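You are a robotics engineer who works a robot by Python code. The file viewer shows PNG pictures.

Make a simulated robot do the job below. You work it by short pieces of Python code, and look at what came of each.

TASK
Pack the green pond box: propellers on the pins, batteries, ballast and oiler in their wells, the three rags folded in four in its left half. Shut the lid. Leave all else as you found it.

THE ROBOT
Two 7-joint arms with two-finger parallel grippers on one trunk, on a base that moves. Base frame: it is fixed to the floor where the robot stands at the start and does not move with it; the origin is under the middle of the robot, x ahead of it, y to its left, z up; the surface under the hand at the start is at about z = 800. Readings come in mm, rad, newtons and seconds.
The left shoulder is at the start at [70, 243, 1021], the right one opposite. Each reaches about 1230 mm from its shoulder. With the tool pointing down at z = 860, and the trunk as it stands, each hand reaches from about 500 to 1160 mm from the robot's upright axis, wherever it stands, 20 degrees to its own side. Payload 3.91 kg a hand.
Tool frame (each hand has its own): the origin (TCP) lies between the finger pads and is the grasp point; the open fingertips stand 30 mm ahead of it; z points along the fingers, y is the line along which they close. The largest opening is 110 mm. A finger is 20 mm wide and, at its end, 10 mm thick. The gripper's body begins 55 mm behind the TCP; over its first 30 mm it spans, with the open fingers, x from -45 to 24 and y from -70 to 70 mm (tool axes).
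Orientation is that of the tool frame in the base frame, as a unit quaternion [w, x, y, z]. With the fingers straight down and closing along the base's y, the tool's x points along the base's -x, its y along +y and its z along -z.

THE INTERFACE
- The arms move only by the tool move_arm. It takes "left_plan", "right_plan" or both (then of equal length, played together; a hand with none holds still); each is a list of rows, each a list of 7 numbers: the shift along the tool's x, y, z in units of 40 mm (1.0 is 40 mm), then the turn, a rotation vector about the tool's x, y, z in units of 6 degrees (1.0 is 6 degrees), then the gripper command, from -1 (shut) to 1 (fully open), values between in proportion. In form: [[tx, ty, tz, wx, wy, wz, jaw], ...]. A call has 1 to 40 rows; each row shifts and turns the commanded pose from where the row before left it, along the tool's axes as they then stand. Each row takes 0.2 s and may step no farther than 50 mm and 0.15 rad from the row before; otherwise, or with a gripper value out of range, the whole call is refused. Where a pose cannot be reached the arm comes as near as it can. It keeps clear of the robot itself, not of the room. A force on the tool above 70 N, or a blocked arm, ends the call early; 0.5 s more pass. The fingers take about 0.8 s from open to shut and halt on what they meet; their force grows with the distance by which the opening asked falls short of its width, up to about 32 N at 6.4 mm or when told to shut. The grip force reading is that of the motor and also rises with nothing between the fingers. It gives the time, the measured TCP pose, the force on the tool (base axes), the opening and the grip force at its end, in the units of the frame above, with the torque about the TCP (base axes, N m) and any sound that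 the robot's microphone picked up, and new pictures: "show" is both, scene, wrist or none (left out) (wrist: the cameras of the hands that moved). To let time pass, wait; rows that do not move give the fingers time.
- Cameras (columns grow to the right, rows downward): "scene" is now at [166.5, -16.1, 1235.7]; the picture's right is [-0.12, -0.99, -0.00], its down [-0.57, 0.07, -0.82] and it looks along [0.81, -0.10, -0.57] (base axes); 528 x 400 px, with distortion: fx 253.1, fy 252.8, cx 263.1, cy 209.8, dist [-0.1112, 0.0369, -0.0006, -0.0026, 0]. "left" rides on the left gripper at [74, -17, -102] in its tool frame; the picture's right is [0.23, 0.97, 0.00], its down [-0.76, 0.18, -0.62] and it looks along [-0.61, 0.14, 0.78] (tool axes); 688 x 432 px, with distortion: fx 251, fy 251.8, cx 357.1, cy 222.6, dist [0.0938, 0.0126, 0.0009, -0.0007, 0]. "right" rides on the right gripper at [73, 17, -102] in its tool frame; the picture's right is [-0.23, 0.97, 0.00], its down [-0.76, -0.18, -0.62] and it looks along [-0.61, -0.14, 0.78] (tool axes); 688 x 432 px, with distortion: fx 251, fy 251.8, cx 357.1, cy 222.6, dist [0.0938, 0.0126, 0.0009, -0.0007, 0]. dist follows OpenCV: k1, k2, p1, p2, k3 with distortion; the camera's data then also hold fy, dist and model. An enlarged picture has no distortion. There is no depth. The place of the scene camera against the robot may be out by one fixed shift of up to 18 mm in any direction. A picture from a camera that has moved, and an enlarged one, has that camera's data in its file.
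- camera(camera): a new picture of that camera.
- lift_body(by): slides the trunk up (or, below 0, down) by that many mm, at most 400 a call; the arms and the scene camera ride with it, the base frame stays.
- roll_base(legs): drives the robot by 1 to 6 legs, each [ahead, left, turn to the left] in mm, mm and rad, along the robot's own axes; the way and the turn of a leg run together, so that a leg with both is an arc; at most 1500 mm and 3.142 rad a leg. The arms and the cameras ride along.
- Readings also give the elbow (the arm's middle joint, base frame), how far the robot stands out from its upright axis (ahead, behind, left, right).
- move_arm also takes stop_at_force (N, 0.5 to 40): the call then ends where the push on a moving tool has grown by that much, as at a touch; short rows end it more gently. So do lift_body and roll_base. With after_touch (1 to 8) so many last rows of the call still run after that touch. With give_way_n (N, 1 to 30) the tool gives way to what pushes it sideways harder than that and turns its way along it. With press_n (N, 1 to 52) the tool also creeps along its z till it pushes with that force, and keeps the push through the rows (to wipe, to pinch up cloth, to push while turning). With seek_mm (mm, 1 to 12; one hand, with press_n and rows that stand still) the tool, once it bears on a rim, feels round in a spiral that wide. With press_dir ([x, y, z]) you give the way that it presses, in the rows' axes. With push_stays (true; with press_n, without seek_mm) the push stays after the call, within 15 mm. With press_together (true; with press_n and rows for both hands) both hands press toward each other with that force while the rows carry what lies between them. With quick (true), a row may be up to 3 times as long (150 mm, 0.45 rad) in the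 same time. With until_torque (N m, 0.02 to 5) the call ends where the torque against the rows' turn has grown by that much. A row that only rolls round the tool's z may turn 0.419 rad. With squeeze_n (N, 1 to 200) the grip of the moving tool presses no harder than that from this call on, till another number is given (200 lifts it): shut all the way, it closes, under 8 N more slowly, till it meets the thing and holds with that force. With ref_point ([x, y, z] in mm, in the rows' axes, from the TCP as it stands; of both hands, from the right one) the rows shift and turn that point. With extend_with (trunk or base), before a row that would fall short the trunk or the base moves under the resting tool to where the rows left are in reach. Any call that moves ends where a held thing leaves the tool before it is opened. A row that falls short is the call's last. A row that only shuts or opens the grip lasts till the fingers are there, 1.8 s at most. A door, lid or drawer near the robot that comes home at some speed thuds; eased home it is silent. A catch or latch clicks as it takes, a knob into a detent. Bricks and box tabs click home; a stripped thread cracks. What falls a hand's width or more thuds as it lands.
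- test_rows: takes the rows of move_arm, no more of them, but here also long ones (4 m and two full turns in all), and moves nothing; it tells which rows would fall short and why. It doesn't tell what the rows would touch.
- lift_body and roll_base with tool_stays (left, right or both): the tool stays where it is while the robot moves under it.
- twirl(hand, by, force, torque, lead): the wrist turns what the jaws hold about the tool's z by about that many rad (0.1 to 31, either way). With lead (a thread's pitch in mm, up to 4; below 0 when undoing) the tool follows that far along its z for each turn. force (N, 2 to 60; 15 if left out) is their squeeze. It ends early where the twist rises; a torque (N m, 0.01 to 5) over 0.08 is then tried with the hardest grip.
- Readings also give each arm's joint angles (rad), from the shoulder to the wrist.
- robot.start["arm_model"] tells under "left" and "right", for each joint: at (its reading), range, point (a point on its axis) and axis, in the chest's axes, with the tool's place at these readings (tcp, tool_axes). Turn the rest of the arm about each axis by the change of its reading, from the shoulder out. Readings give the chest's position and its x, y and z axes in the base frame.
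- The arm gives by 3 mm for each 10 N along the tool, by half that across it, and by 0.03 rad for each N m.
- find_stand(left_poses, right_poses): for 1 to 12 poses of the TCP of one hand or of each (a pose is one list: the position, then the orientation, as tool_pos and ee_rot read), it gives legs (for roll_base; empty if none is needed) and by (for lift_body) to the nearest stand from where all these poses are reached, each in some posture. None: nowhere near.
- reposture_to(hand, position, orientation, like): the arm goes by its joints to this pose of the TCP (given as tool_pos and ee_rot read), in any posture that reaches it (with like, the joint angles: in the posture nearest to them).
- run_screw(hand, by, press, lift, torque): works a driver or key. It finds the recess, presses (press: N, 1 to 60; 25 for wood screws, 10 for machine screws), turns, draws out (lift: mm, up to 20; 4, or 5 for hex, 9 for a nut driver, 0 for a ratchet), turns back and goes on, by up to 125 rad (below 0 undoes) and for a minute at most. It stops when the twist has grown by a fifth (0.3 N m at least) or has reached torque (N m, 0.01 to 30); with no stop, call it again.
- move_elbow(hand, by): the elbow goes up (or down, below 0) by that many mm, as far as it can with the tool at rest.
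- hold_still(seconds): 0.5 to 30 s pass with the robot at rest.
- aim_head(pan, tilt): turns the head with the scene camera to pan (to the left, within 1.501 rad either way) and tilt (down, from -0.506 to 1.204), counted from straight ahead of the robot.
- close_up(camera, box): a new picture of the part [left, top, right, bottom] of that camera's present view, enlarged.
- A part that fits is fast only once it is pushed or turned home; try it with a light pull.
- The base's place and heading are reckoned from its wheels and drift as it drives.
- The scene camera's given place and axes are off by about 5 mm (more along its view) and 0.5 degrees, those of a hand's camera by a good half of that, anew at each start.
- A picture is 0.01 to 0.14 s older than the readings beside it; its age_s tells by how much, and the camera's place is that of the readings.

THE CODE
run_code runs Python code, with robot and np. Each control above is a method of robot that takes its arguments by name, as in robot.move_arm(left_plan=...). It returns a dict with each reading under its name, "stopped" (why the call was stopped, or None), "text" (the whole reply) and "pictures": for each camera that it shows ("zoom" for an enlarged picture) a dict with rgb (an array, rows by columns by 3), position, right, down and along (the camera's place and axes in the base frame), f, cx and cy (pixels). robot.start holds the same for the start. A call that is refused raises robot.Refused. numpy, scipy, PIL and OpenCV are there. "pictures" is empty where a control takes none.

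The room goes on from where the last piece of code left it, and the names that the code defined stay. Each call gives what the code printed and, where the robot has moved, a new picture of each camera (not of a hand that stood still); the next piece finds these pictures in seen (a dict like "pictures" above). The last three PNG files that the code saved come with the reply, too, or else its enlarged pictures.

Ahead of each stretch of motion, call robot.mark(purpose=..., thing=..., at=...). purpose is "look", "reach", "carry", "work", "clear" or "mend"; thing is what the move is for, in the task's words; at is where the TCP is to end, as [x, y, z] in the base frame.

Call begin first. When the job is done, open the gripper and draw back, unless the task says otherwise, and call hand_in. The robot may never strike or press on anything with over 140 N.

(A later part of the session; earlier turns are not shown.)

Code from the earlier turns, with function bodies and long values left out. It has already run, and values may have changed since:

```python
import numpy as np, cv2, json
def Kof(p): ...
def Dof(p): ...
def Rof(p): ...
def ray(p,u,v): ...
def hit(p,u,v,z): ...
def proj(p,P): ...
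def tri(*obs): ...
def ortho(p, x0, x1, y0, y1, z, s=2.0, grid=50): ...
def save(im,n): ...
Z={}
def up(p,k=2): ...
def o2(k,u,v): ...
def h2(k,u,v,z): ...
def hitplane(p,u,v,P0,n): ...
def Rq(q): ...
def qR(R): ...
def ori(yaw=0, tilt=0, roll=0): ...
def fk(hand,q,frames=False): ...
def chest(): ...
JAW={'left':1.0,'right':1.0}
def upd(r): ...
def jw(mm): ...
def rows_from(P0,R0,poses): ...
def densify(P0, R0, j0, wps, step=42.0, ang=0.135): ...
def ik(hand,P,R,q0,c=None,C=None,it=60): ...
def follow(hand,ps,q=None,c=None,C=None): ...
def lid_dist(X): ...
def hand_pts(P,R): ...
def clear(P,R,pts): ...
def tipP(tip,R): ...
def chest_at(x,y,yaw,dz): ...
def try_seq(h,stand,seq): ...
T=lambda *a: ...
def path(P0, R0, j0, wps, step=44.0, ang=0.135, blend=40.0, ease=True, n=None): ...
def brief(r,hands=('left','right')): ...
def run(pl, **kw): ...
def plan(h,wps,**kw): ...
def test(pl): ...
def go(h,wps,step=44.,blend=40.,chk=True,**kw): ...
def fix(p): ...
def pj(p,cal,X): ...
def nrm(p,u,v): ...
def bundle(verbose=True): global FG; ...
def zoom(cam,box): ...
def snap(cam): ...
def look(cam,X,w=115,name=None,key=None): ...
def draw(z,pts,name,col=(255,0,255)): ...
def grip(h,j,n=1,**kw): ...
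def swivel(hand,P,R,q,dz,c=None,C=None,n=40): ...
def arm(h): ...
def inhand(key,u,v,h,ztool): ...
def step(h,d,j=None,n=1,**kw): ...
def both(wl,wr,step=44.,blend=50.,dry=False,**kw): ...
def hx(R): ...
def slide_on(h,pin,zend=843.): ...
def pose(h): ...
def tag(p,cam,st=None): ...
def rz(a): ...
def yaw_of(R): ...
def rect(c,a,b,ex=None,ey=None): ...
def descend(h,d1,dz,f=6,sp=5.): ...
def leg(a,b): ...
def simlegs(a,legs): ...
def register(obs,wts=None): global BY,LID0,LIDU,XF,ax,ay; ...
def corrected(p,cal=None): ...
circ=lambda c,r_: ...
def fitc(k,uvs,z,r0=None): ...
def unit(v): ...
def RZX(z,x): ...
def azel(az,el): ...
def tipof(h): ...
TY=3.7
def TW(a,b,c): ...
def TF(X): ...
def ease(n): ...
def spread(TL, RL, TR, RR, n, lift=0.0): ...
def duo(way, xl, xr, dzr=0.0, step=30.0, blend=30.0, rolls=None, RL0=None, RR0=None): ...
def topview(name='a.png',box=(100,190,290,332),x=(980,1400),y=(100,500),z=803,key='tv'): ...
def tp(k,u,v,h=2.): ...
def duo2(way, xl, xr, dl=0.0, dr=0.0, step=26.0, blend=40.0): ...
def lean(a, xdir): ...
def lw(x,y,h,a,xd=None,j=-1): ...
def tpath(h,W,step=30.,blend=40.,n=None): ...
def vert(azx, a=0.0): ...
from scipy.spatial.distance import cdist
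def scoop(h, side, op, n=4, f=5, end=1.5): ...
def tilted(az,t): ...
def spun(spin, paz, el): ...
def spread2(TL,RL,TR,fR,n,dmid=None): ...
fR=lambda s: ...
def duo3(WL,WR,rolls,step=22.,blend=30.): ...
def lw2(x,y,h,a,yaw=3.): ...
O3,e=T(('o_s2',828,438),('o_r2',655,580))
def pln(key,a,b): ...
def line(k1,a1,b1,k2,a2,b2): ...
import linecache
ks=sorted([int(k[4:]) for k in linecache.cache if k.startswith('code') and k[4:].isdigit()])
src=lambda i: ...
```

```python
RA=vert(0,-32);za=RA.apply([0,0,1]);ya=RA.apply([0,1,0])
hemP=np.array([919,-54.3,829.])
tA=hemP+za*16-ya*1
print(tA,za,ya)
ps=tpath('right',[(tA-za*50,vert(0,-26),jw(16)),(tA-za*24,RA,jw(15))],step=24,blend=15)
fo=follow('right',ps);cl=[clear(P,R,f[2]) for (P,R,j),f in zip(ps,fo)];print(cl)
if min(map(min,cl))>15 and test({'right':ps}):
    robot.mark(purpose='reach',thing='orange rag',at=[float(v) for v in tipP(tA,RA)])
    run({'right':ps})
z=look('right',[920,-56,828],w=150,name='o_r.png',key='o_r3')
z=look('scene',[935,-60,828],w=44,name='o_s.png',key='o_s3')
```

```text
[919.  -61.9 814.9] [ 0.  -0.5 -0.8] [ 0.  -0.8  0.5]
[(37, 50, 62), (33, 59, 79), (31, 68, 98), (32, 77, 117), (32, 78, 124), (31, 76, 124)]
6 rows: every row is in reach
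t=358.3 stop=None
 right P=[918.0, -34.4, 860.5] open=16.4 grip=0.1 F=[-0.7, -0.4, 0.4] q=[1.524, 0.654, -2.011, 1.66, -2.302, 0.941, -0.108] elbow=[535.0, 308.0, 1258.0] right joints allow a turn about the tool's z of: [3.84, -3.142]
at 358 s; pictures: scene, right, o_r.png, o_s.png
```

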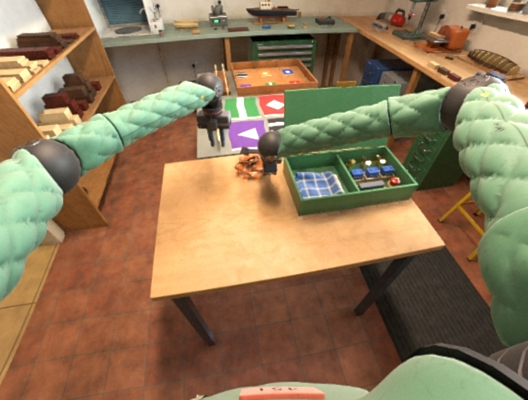

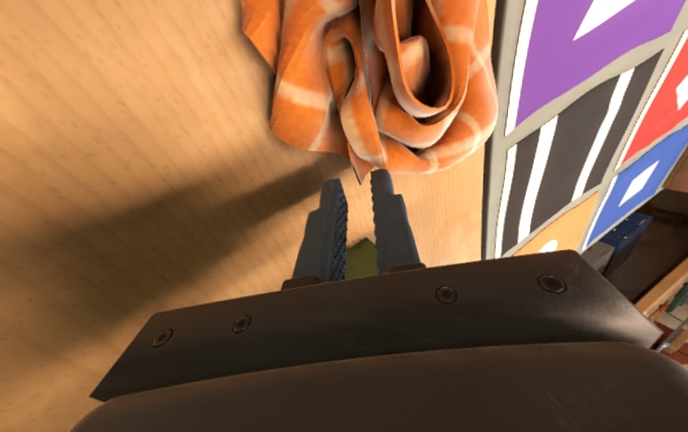

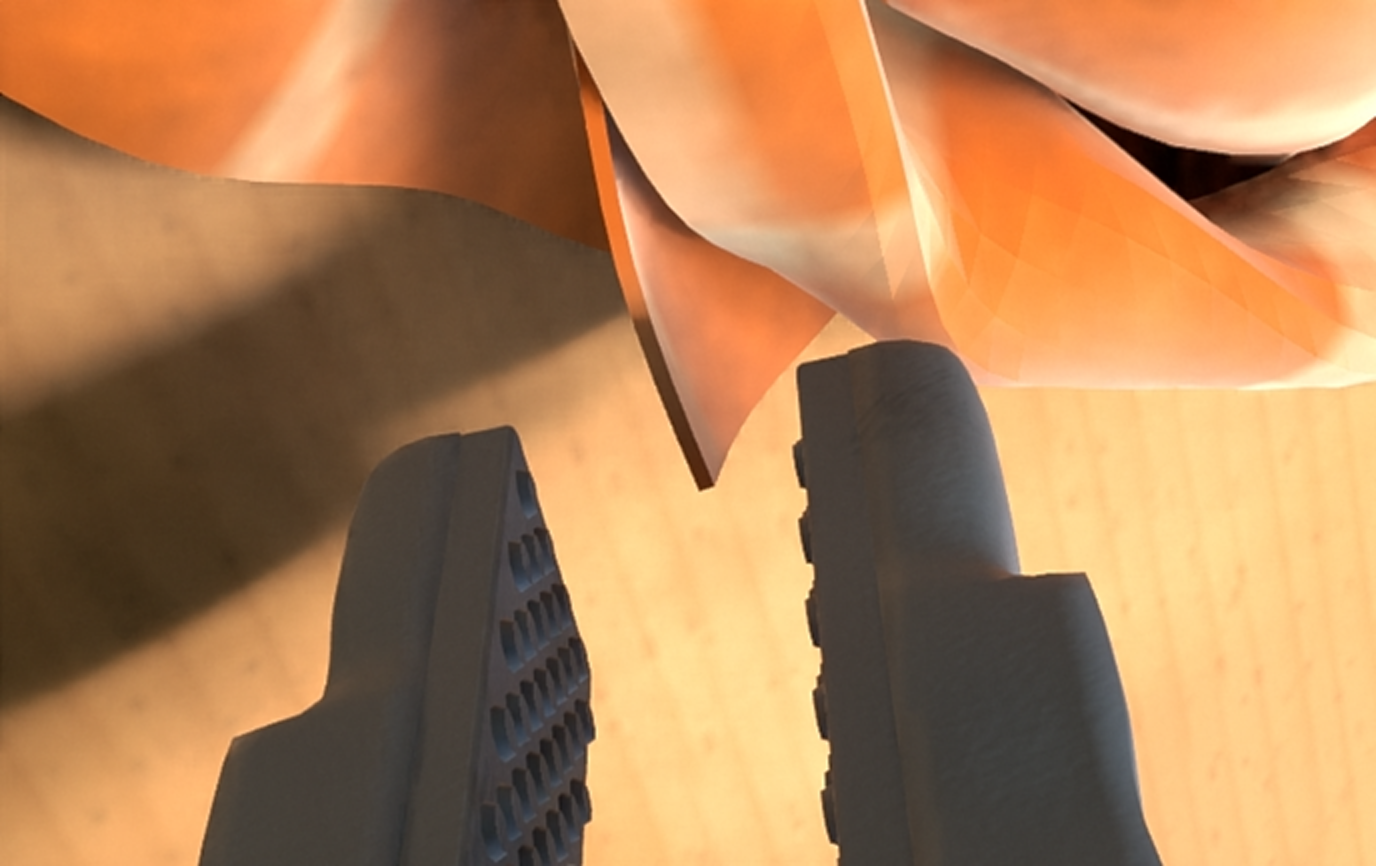

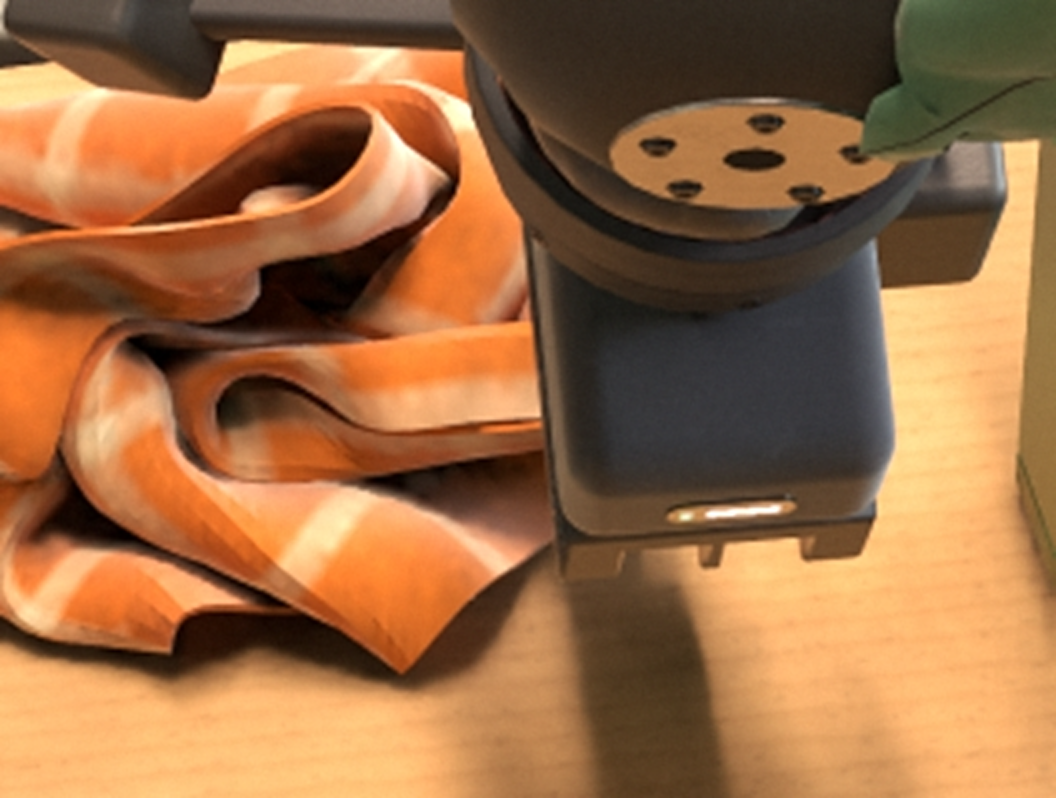

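```python
P,R=pose('right');tl=lambda X:np.round(R.inv().apply(X-tipof('right')),1)
X,e=T(('o_r2',655,580),('o_r3',706,488));print(X,e,tl(X))
print('short',[tl(x) for x in line('o_r3',(712,485),(835,315),'o_r2',(660,580),(895,470))])
print('long',[tl(x) for x in line('o_r3',(706,488),(595,110),'o_r2',(655,580),(590,180))])
X,e=T(('o_r2',880,330),('o_r3',905,175));print('roll',X,e,tl(X))
X,e=T(('o_r2',790,355),('o_r3',700,235));print('roll lip',X,e,tl(X))
print(tl(tA))
```

```text
[918.1 -54.  832.6] [0.1, 0.1] [-0.1  2.   4.1]
short [array([-0.6,  2.3,  5.6]), array([-2.3, 11.6, 29.8])]
long [array([0.1, 2. , 4. ]), array([25.1,  0.8,  7.6])]
roll [933.2 -70.8 836.7] [0.7, 0.7] [15.1 18.4  9.6]
roll lip [926.1 -65.6 817.5] [1.0, 1.0] [ 7.9  3.8 23.2]
[ 0.8 -0.7 23.4]
at 358 s; pictures: none, as the robot has not moved
```

```python
P,R=pose('right')
tgt=P+R.apply([3,-2.5,21.5])
robot.mark(purpose='reach',thing='orange rag',at=[float(v) for v in tgt])
run({'right':[(P+R.apply([1,-2,7]),R,jw(15)),(P+R.apply([2.5,-2.5,16]),R,jw(15)),(tgt,R,jw(15))]})
z=look('right',tipof('right'),w=150,name='o_r.png',key='o_r4')
```

```text
t=359.4 stop=None
 right P=[920.8, -44.0, 841.0] open=16.4 grip=0.0 F=[-0.7, 0.1, 0.4] q=[1.496, 0.634, -2.009, 1.613, -2.311, 0.92, -0.113] elbow=[545.0, 304.0, 1245.0] right joints allow a turn about the tool's z of: [3.84, -3.142]
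at 359 s; pictures: scene, right, o_r.png
```

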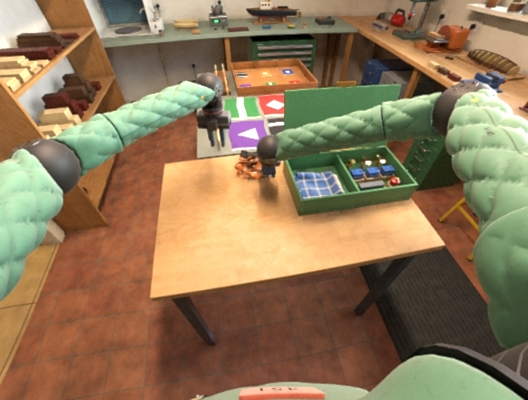

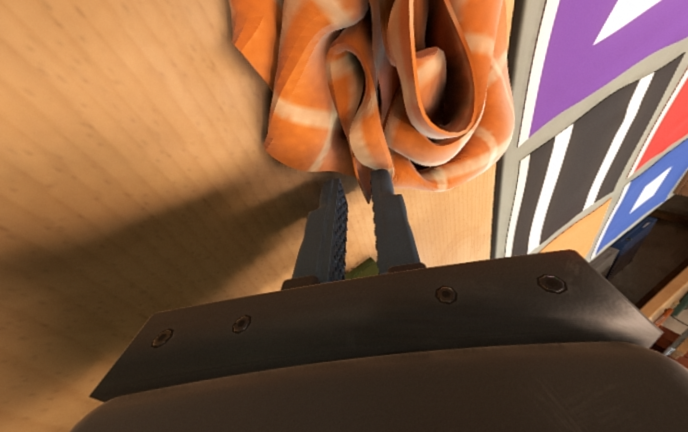

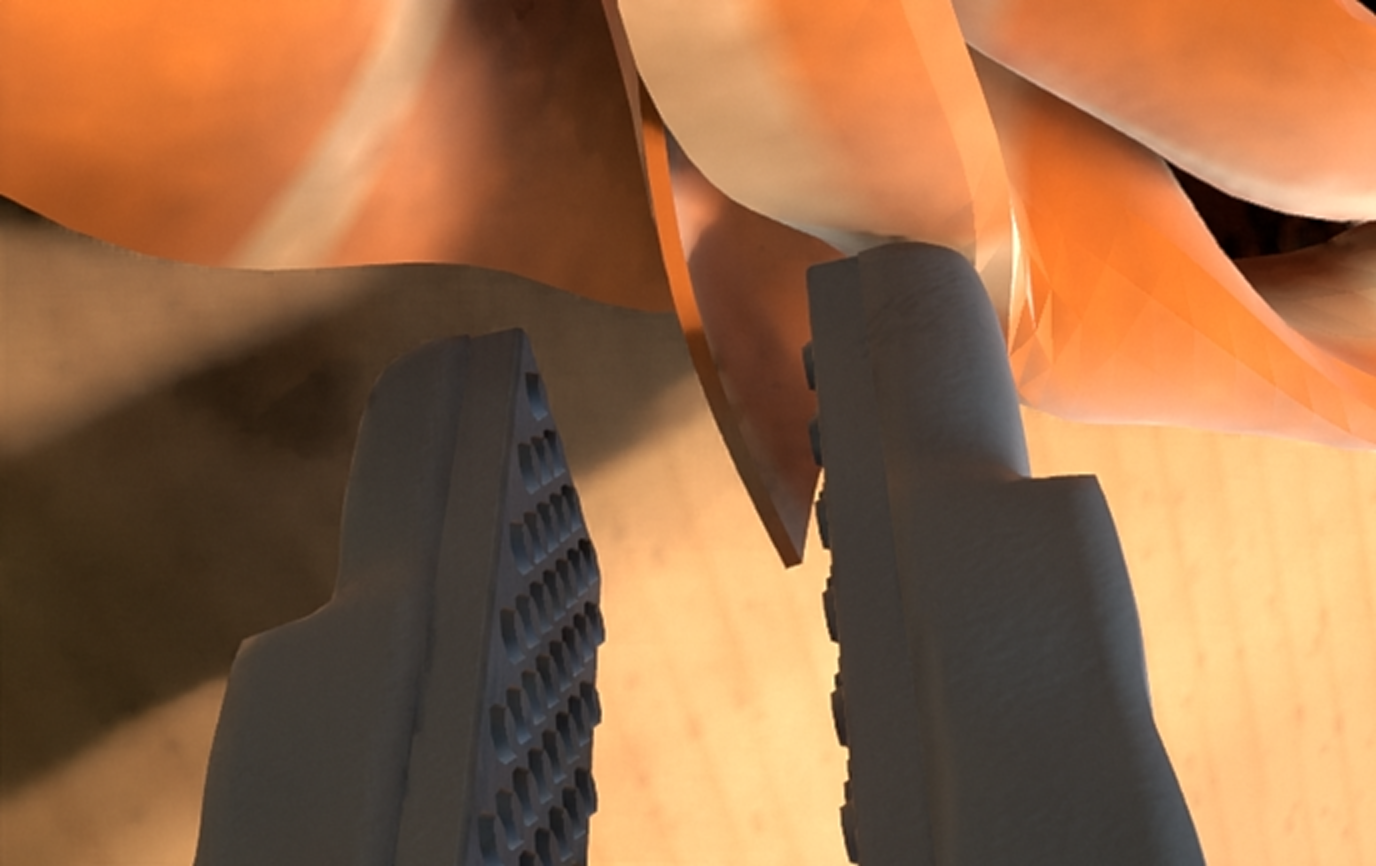

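```python
P,R=pose('right')
X=hitplane(*o2('o_r4',793,565),tipof('right')+R.apply([0,4,0]),R.apply([0,1,0]));print(tl(X))
robot.mark(purpose='reach',thing='orange rag',at=[float(v) for v in P+R.apply([2,2,1])])
r=upd(robot.move_arm(right_plan=[[2/40,1/40,1/40,0,0,0,jw(9)],[0,1/40,0,0,0,0,jw(2)],[0,0,0,0,0,0,-1]]));JAW['right']=-1;brief(r,['right'])
z=look('right',tipof('right'),w=150,name='o_r.png',key='o_r4')
```

```text
[-15.3   4.    5.2]
t=360.3 stop=None
 right P=[922.7, -46.2, 841.5] open=2.0 grip=31.7 F=[-0.7, -0.2, 0.3] q=[1.496, 0.628, -2.005, 1.606, -2.304, 0.918, -0.117] elbow=[547.0, 303.0, 1245.0] right joints allow a turn about the tool's z of: [3.84, -3.142]
at 360 s; pictures: scene, right, o_r.png
```

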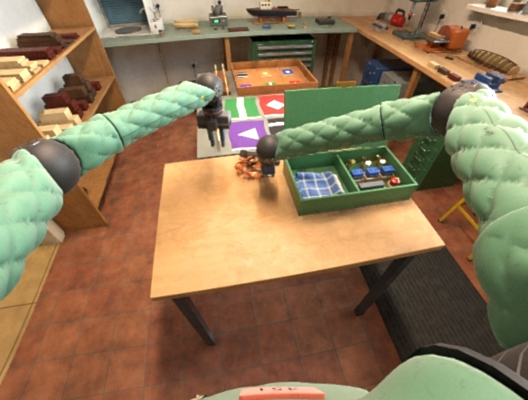

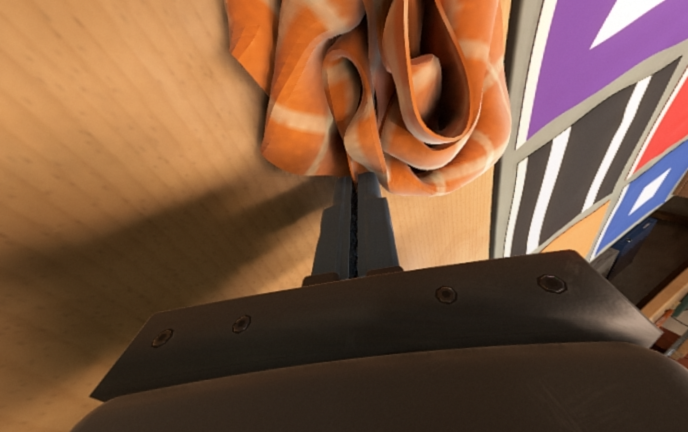

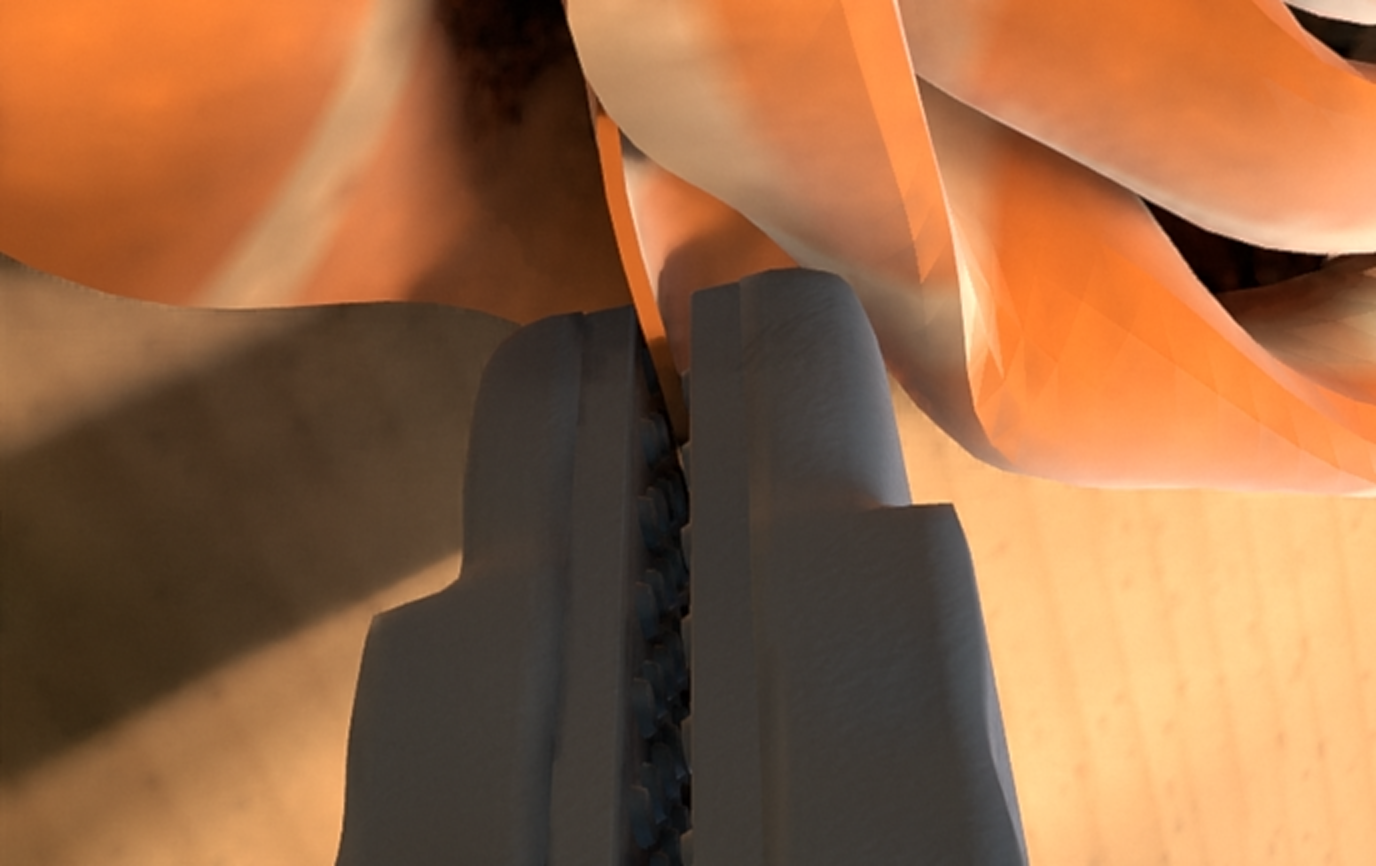

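```python
RH=RZX(azel(178,-12),[0,0,1])
wr=[(tipP(np.array([935,-30,880.]),vert(0,-25)),vert(0,-25),-1),(tipP(np.array([1000,90,1080.]),vert(0,-8)),vert(0,-8),-1),(tipP(np.array([1070,230,1215.]),vert(TY)),vert(TY),-1)]
wl=[(np.array([1190,-60,985.]),vert(-125),jw(30)),(np.array([1290,110,1000.]),RZX(azel(190,-55),azel(195,35)),jw(32)),(tipP(np.array([1275,225,985.]),RH),RH,jw(32))]
pl,pr=both(wl,wr,dry=True,step=34,blend=60)
print(len(pl),[round(cdist(hand_pts(*a[:2]),hand_pts(*b[:2])).min()) for a,b in zip(pl,pr)])
fo=follow('right',pr);cl=[clear(P,R,f[2]) for (P,R,j),f in zip(pr,fo)];print(min(map(min,cl)))
print(np.round([x[0] for x in follow('left',pl)][::4],2))
print(round(min(hand_pts(*a[:2])[:,2].min() for a in pl)))
if min(map(min,cl))>15 and test({'left':pl,'right':pr}):
    robot.mark(purpose='work',thing='orange rag',at=[float(v) for v in pr[-1][0]])
    r=run({'left':pl,'right':pr})
z=look('scene',np.array([1075,230,1020.]),w=220,name='a.png',key='f1')
s=snap('left');save(up(s),'b.png');Z['l1']=s
s=snap('right');save(up(s),'c.png');Z['r1']=s
```

```text
18 rows: every row is in reach
18 [45, 59, 74, 78, 90, 98, 94, 102, 120, 142, 157, 178, 199, 222, 246, 271, 296, 308]
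35
[[ 1.3  0.2 -1.4  1.1 -1.8  1.5  0.5]
 [ 1.3  0.5 -1.4  1.4 -1.8  1.5  0.1]
 [ 1.2  0.8 -1.3  1.7 -1.6  1.2 -0.3]
 [ 1.   1.  -1.1  1.8 -1.3  1.  -0.8]
 [ 0.7  1.  -0.9  1.9 -0.8  1.  -1.4]]
959
18 rows: every row is in reach
t=365.1 stop=None
 left P=[1305.5, 225.4, 992.3] open=31.6 grip=0.0 F=[0.1, 0.3, -0.2] q=[0.618, 1.018, -0.846, 1.878, -0.719, 1.016, -1.445] elbow=[1744.0, 658.0, 1056.0]
 right P=[1073.4, 231.2, 1243.4] open=2.0 grip=31.7 F=[0.0, -0.2, 0.4] q=[1.957, 0.571, -1.716, 2.018, -1.264, 1.499, -0.141] elbow=[576.0, 317.0, 1466.0] left joints allow a turn about the tool's z of: [1.92, -5.411] right joints allow a turn about the tool's z of: [3.665, -2.793]
at 367 s; pictures: scene, right, left, a.png, b.png, c.png
```

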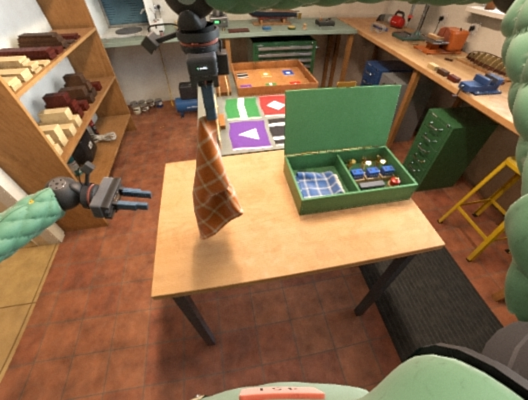

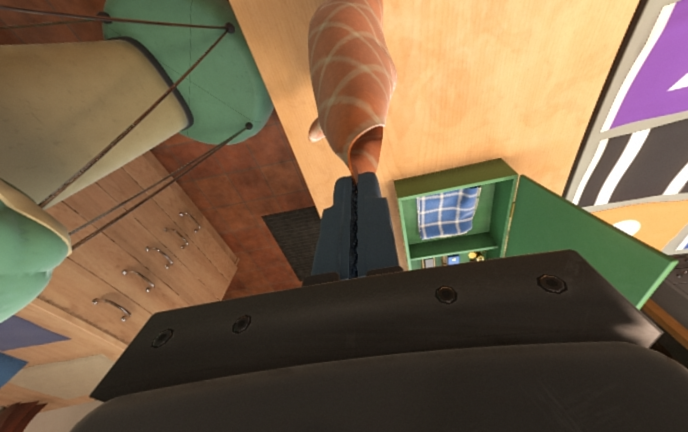

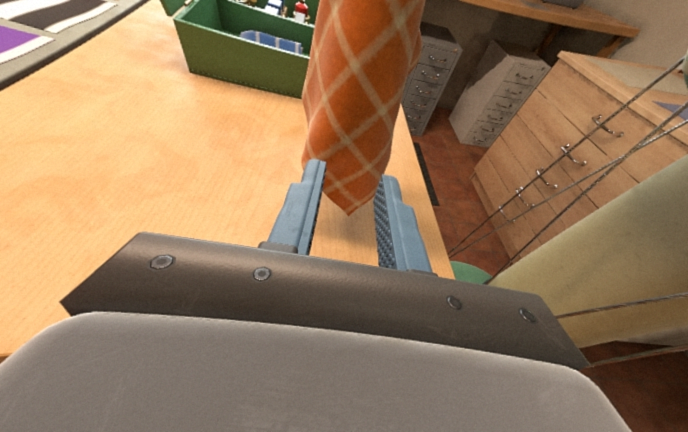

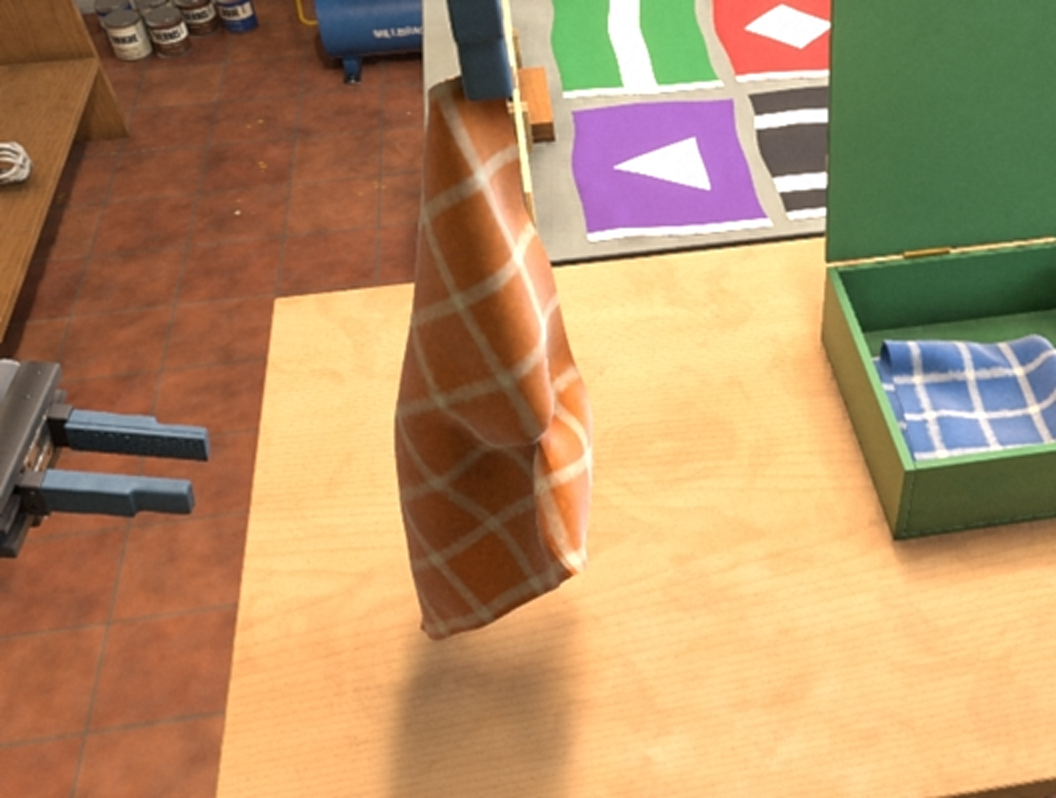

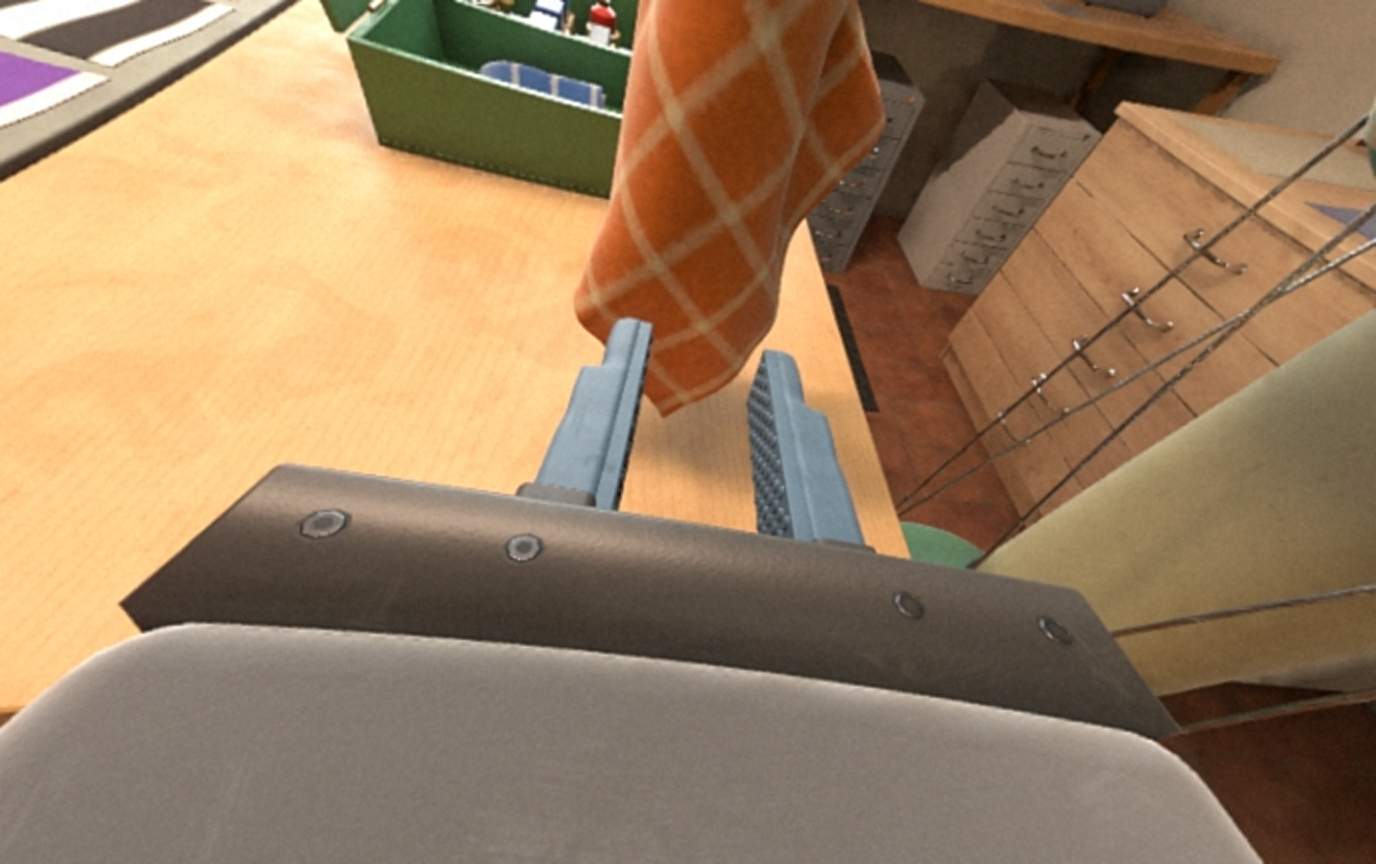

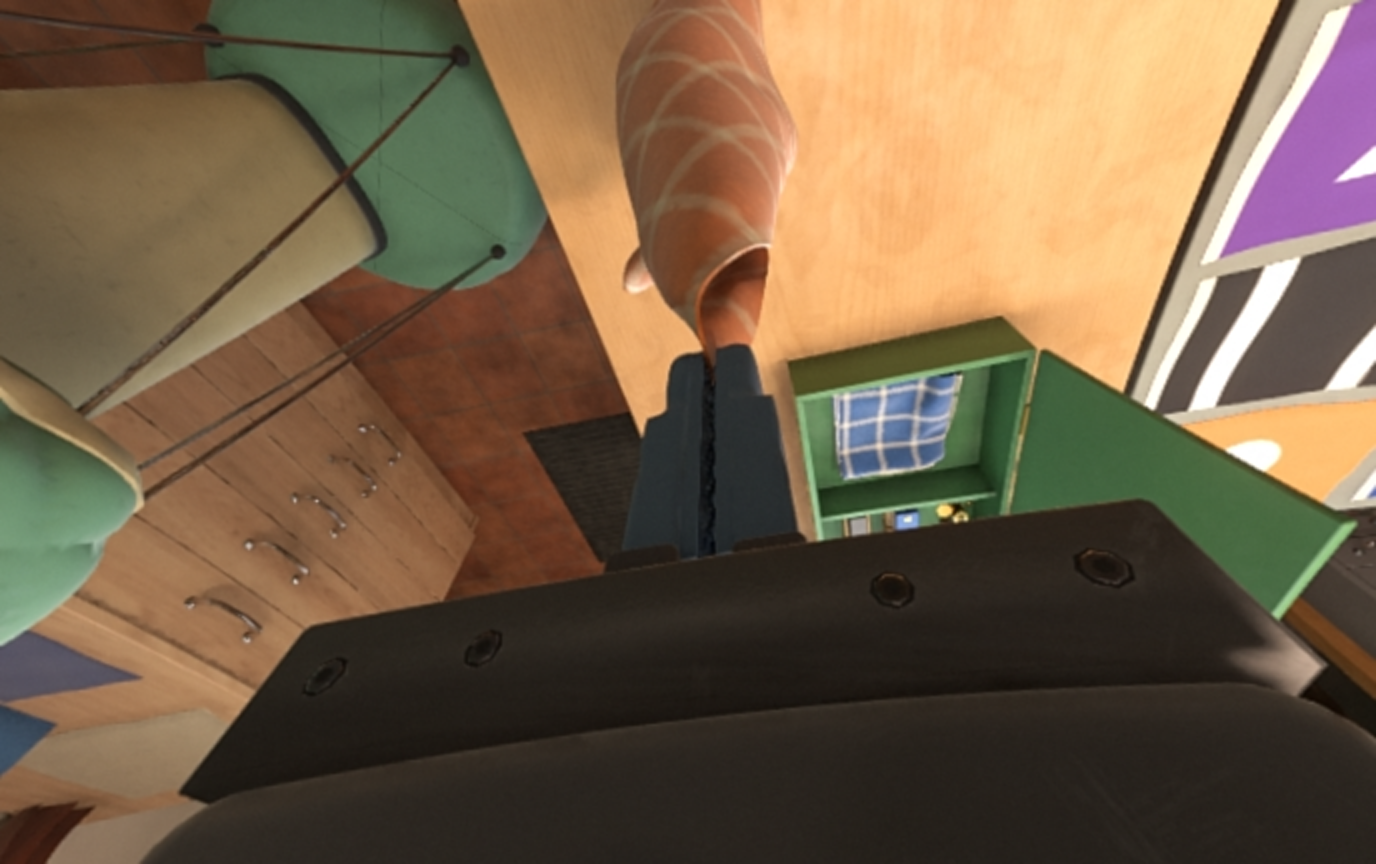

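```python
import time
time.sleep(2.0)
z=look('scene',np.array([1065,240,960.]),w=110,name='a.png',key='f1')
z=look('left',np.array([1070,245,960.]),w=300,name='b.png',key='l1')
z=look('right',np.array([1075,230,1000.]),w=220,name='c.png',key='r1')
```

```text
at 371 s; pictures: a.png, b.png, c.png
```

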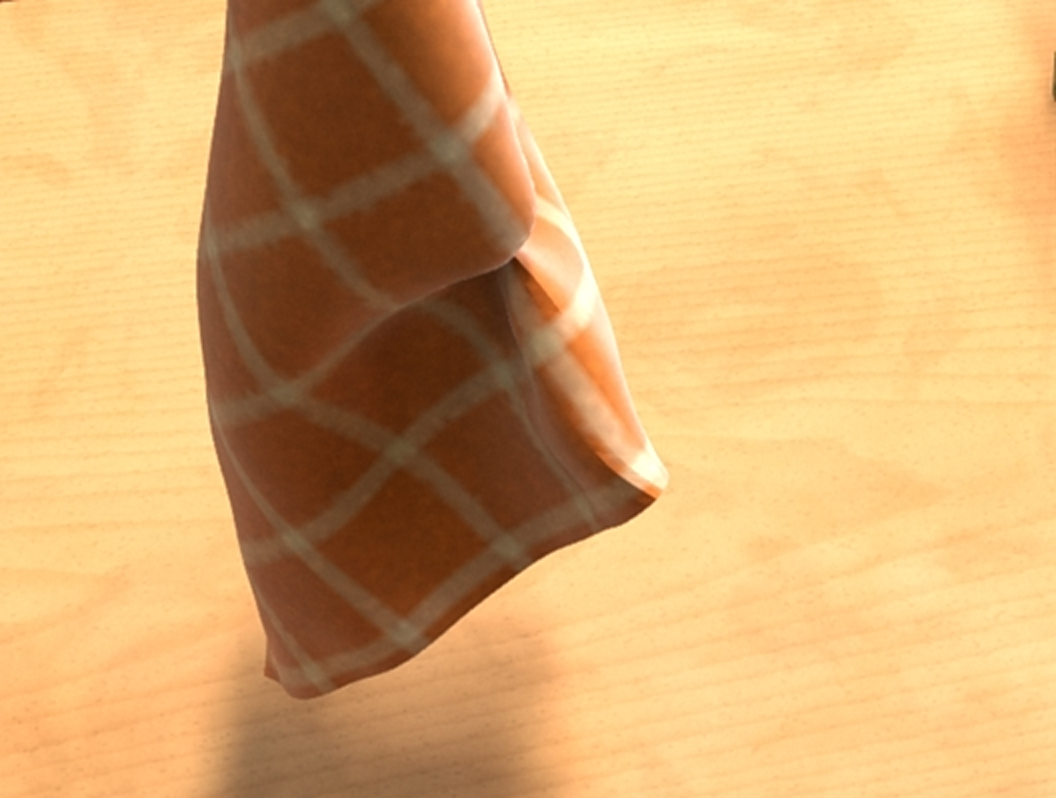

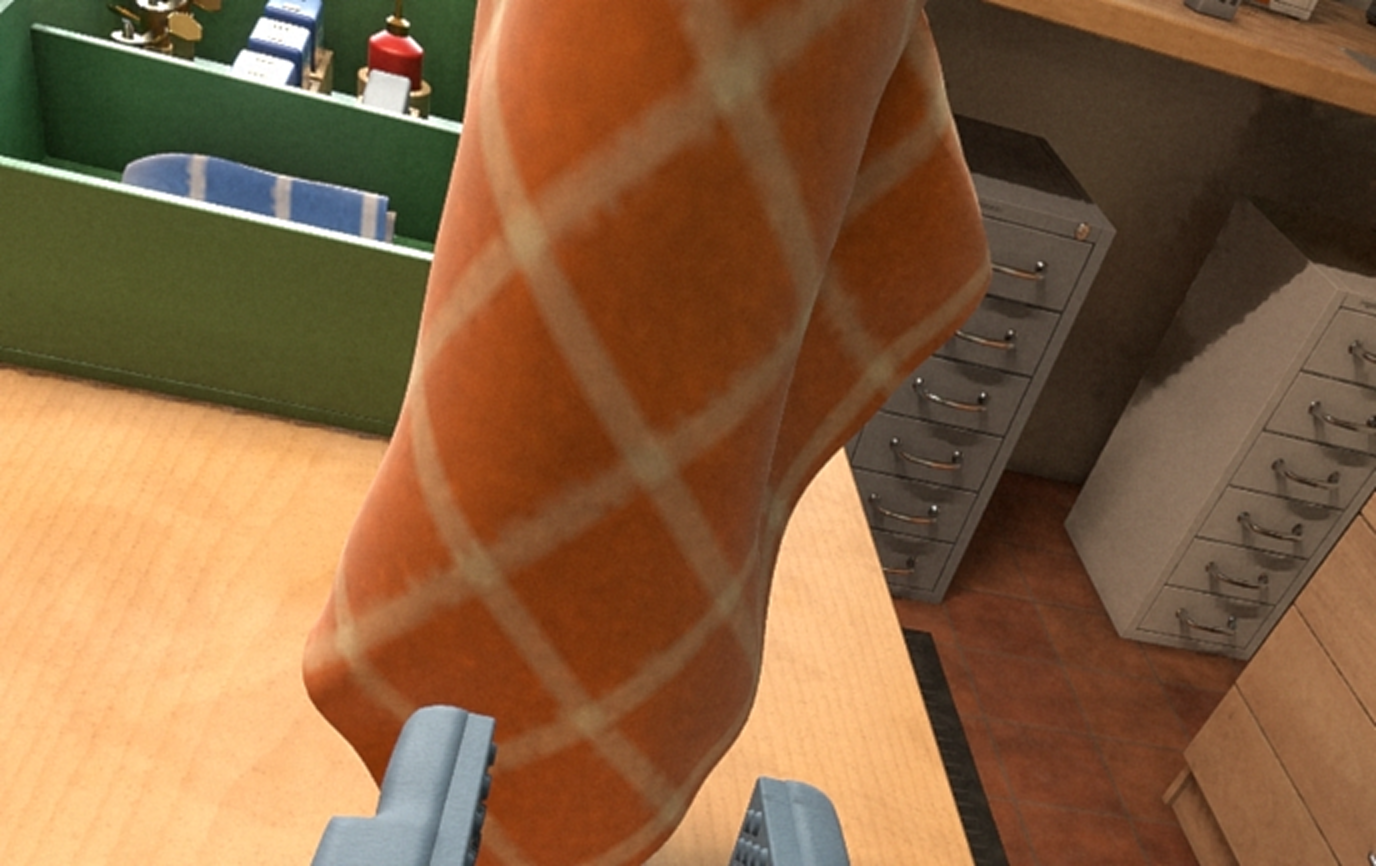

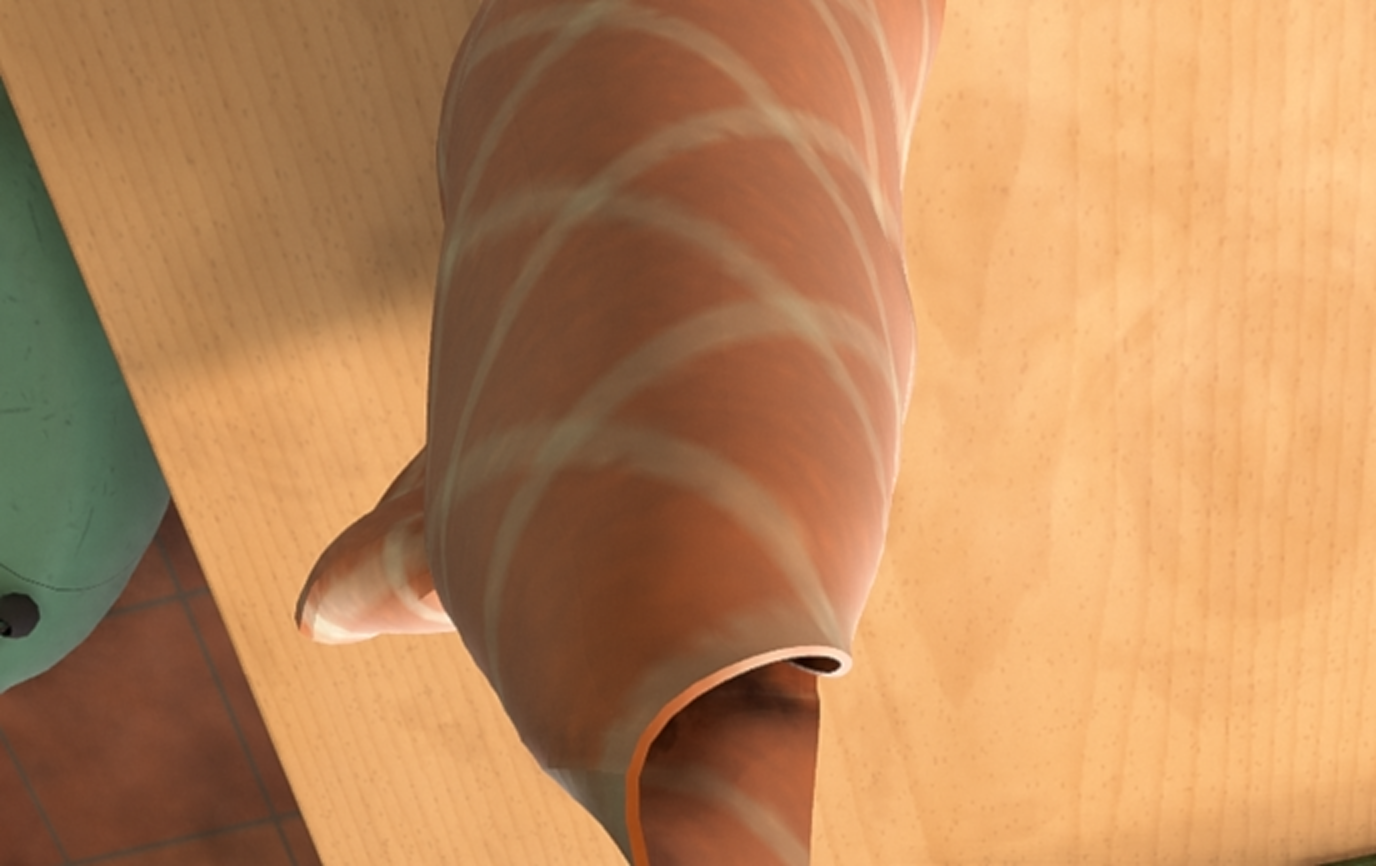

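```python
t0=tipof('right')
pr=tpath('right',[(t0+[8,3,0],vert(65),-1),(np.array([1085,235,1215.]),vert(125),-1)],step=30)
robot.mark(purpose='work',thing='orange rag',at=[float(v) for v in pr[-1][0]])
if test({'right':pr}): r=run({'right':pr})
time.sleep(2.5)
z=look('scene',np.array([1085,240,1010.]),w=170,name='a.png',key='f1')
z=look('left',np.array([1085,245,960.]),w=330,name='b.png',key='l1')
z=look('right',np.array([1085,235,1000.]),w=260,name='c.png',key='r1')
```

```text
17 rows: every row is in reach
t=375.1 stop=None
 right P=[1084.6, 234.4, 1245.1] open=2.0 grip=32.4 F=[0.0, -0.1, 0.3] q=[1.803, 0.559, -1.534, 2.009, -1.326, 1.628, -2.208] elbow=[584.0, 295.0, 1403.0] right joints allow a turn about the tool's z of: [5.76, -0.698]
at 379 s; pictures: scene, right, a.png, b.png, c.png
```

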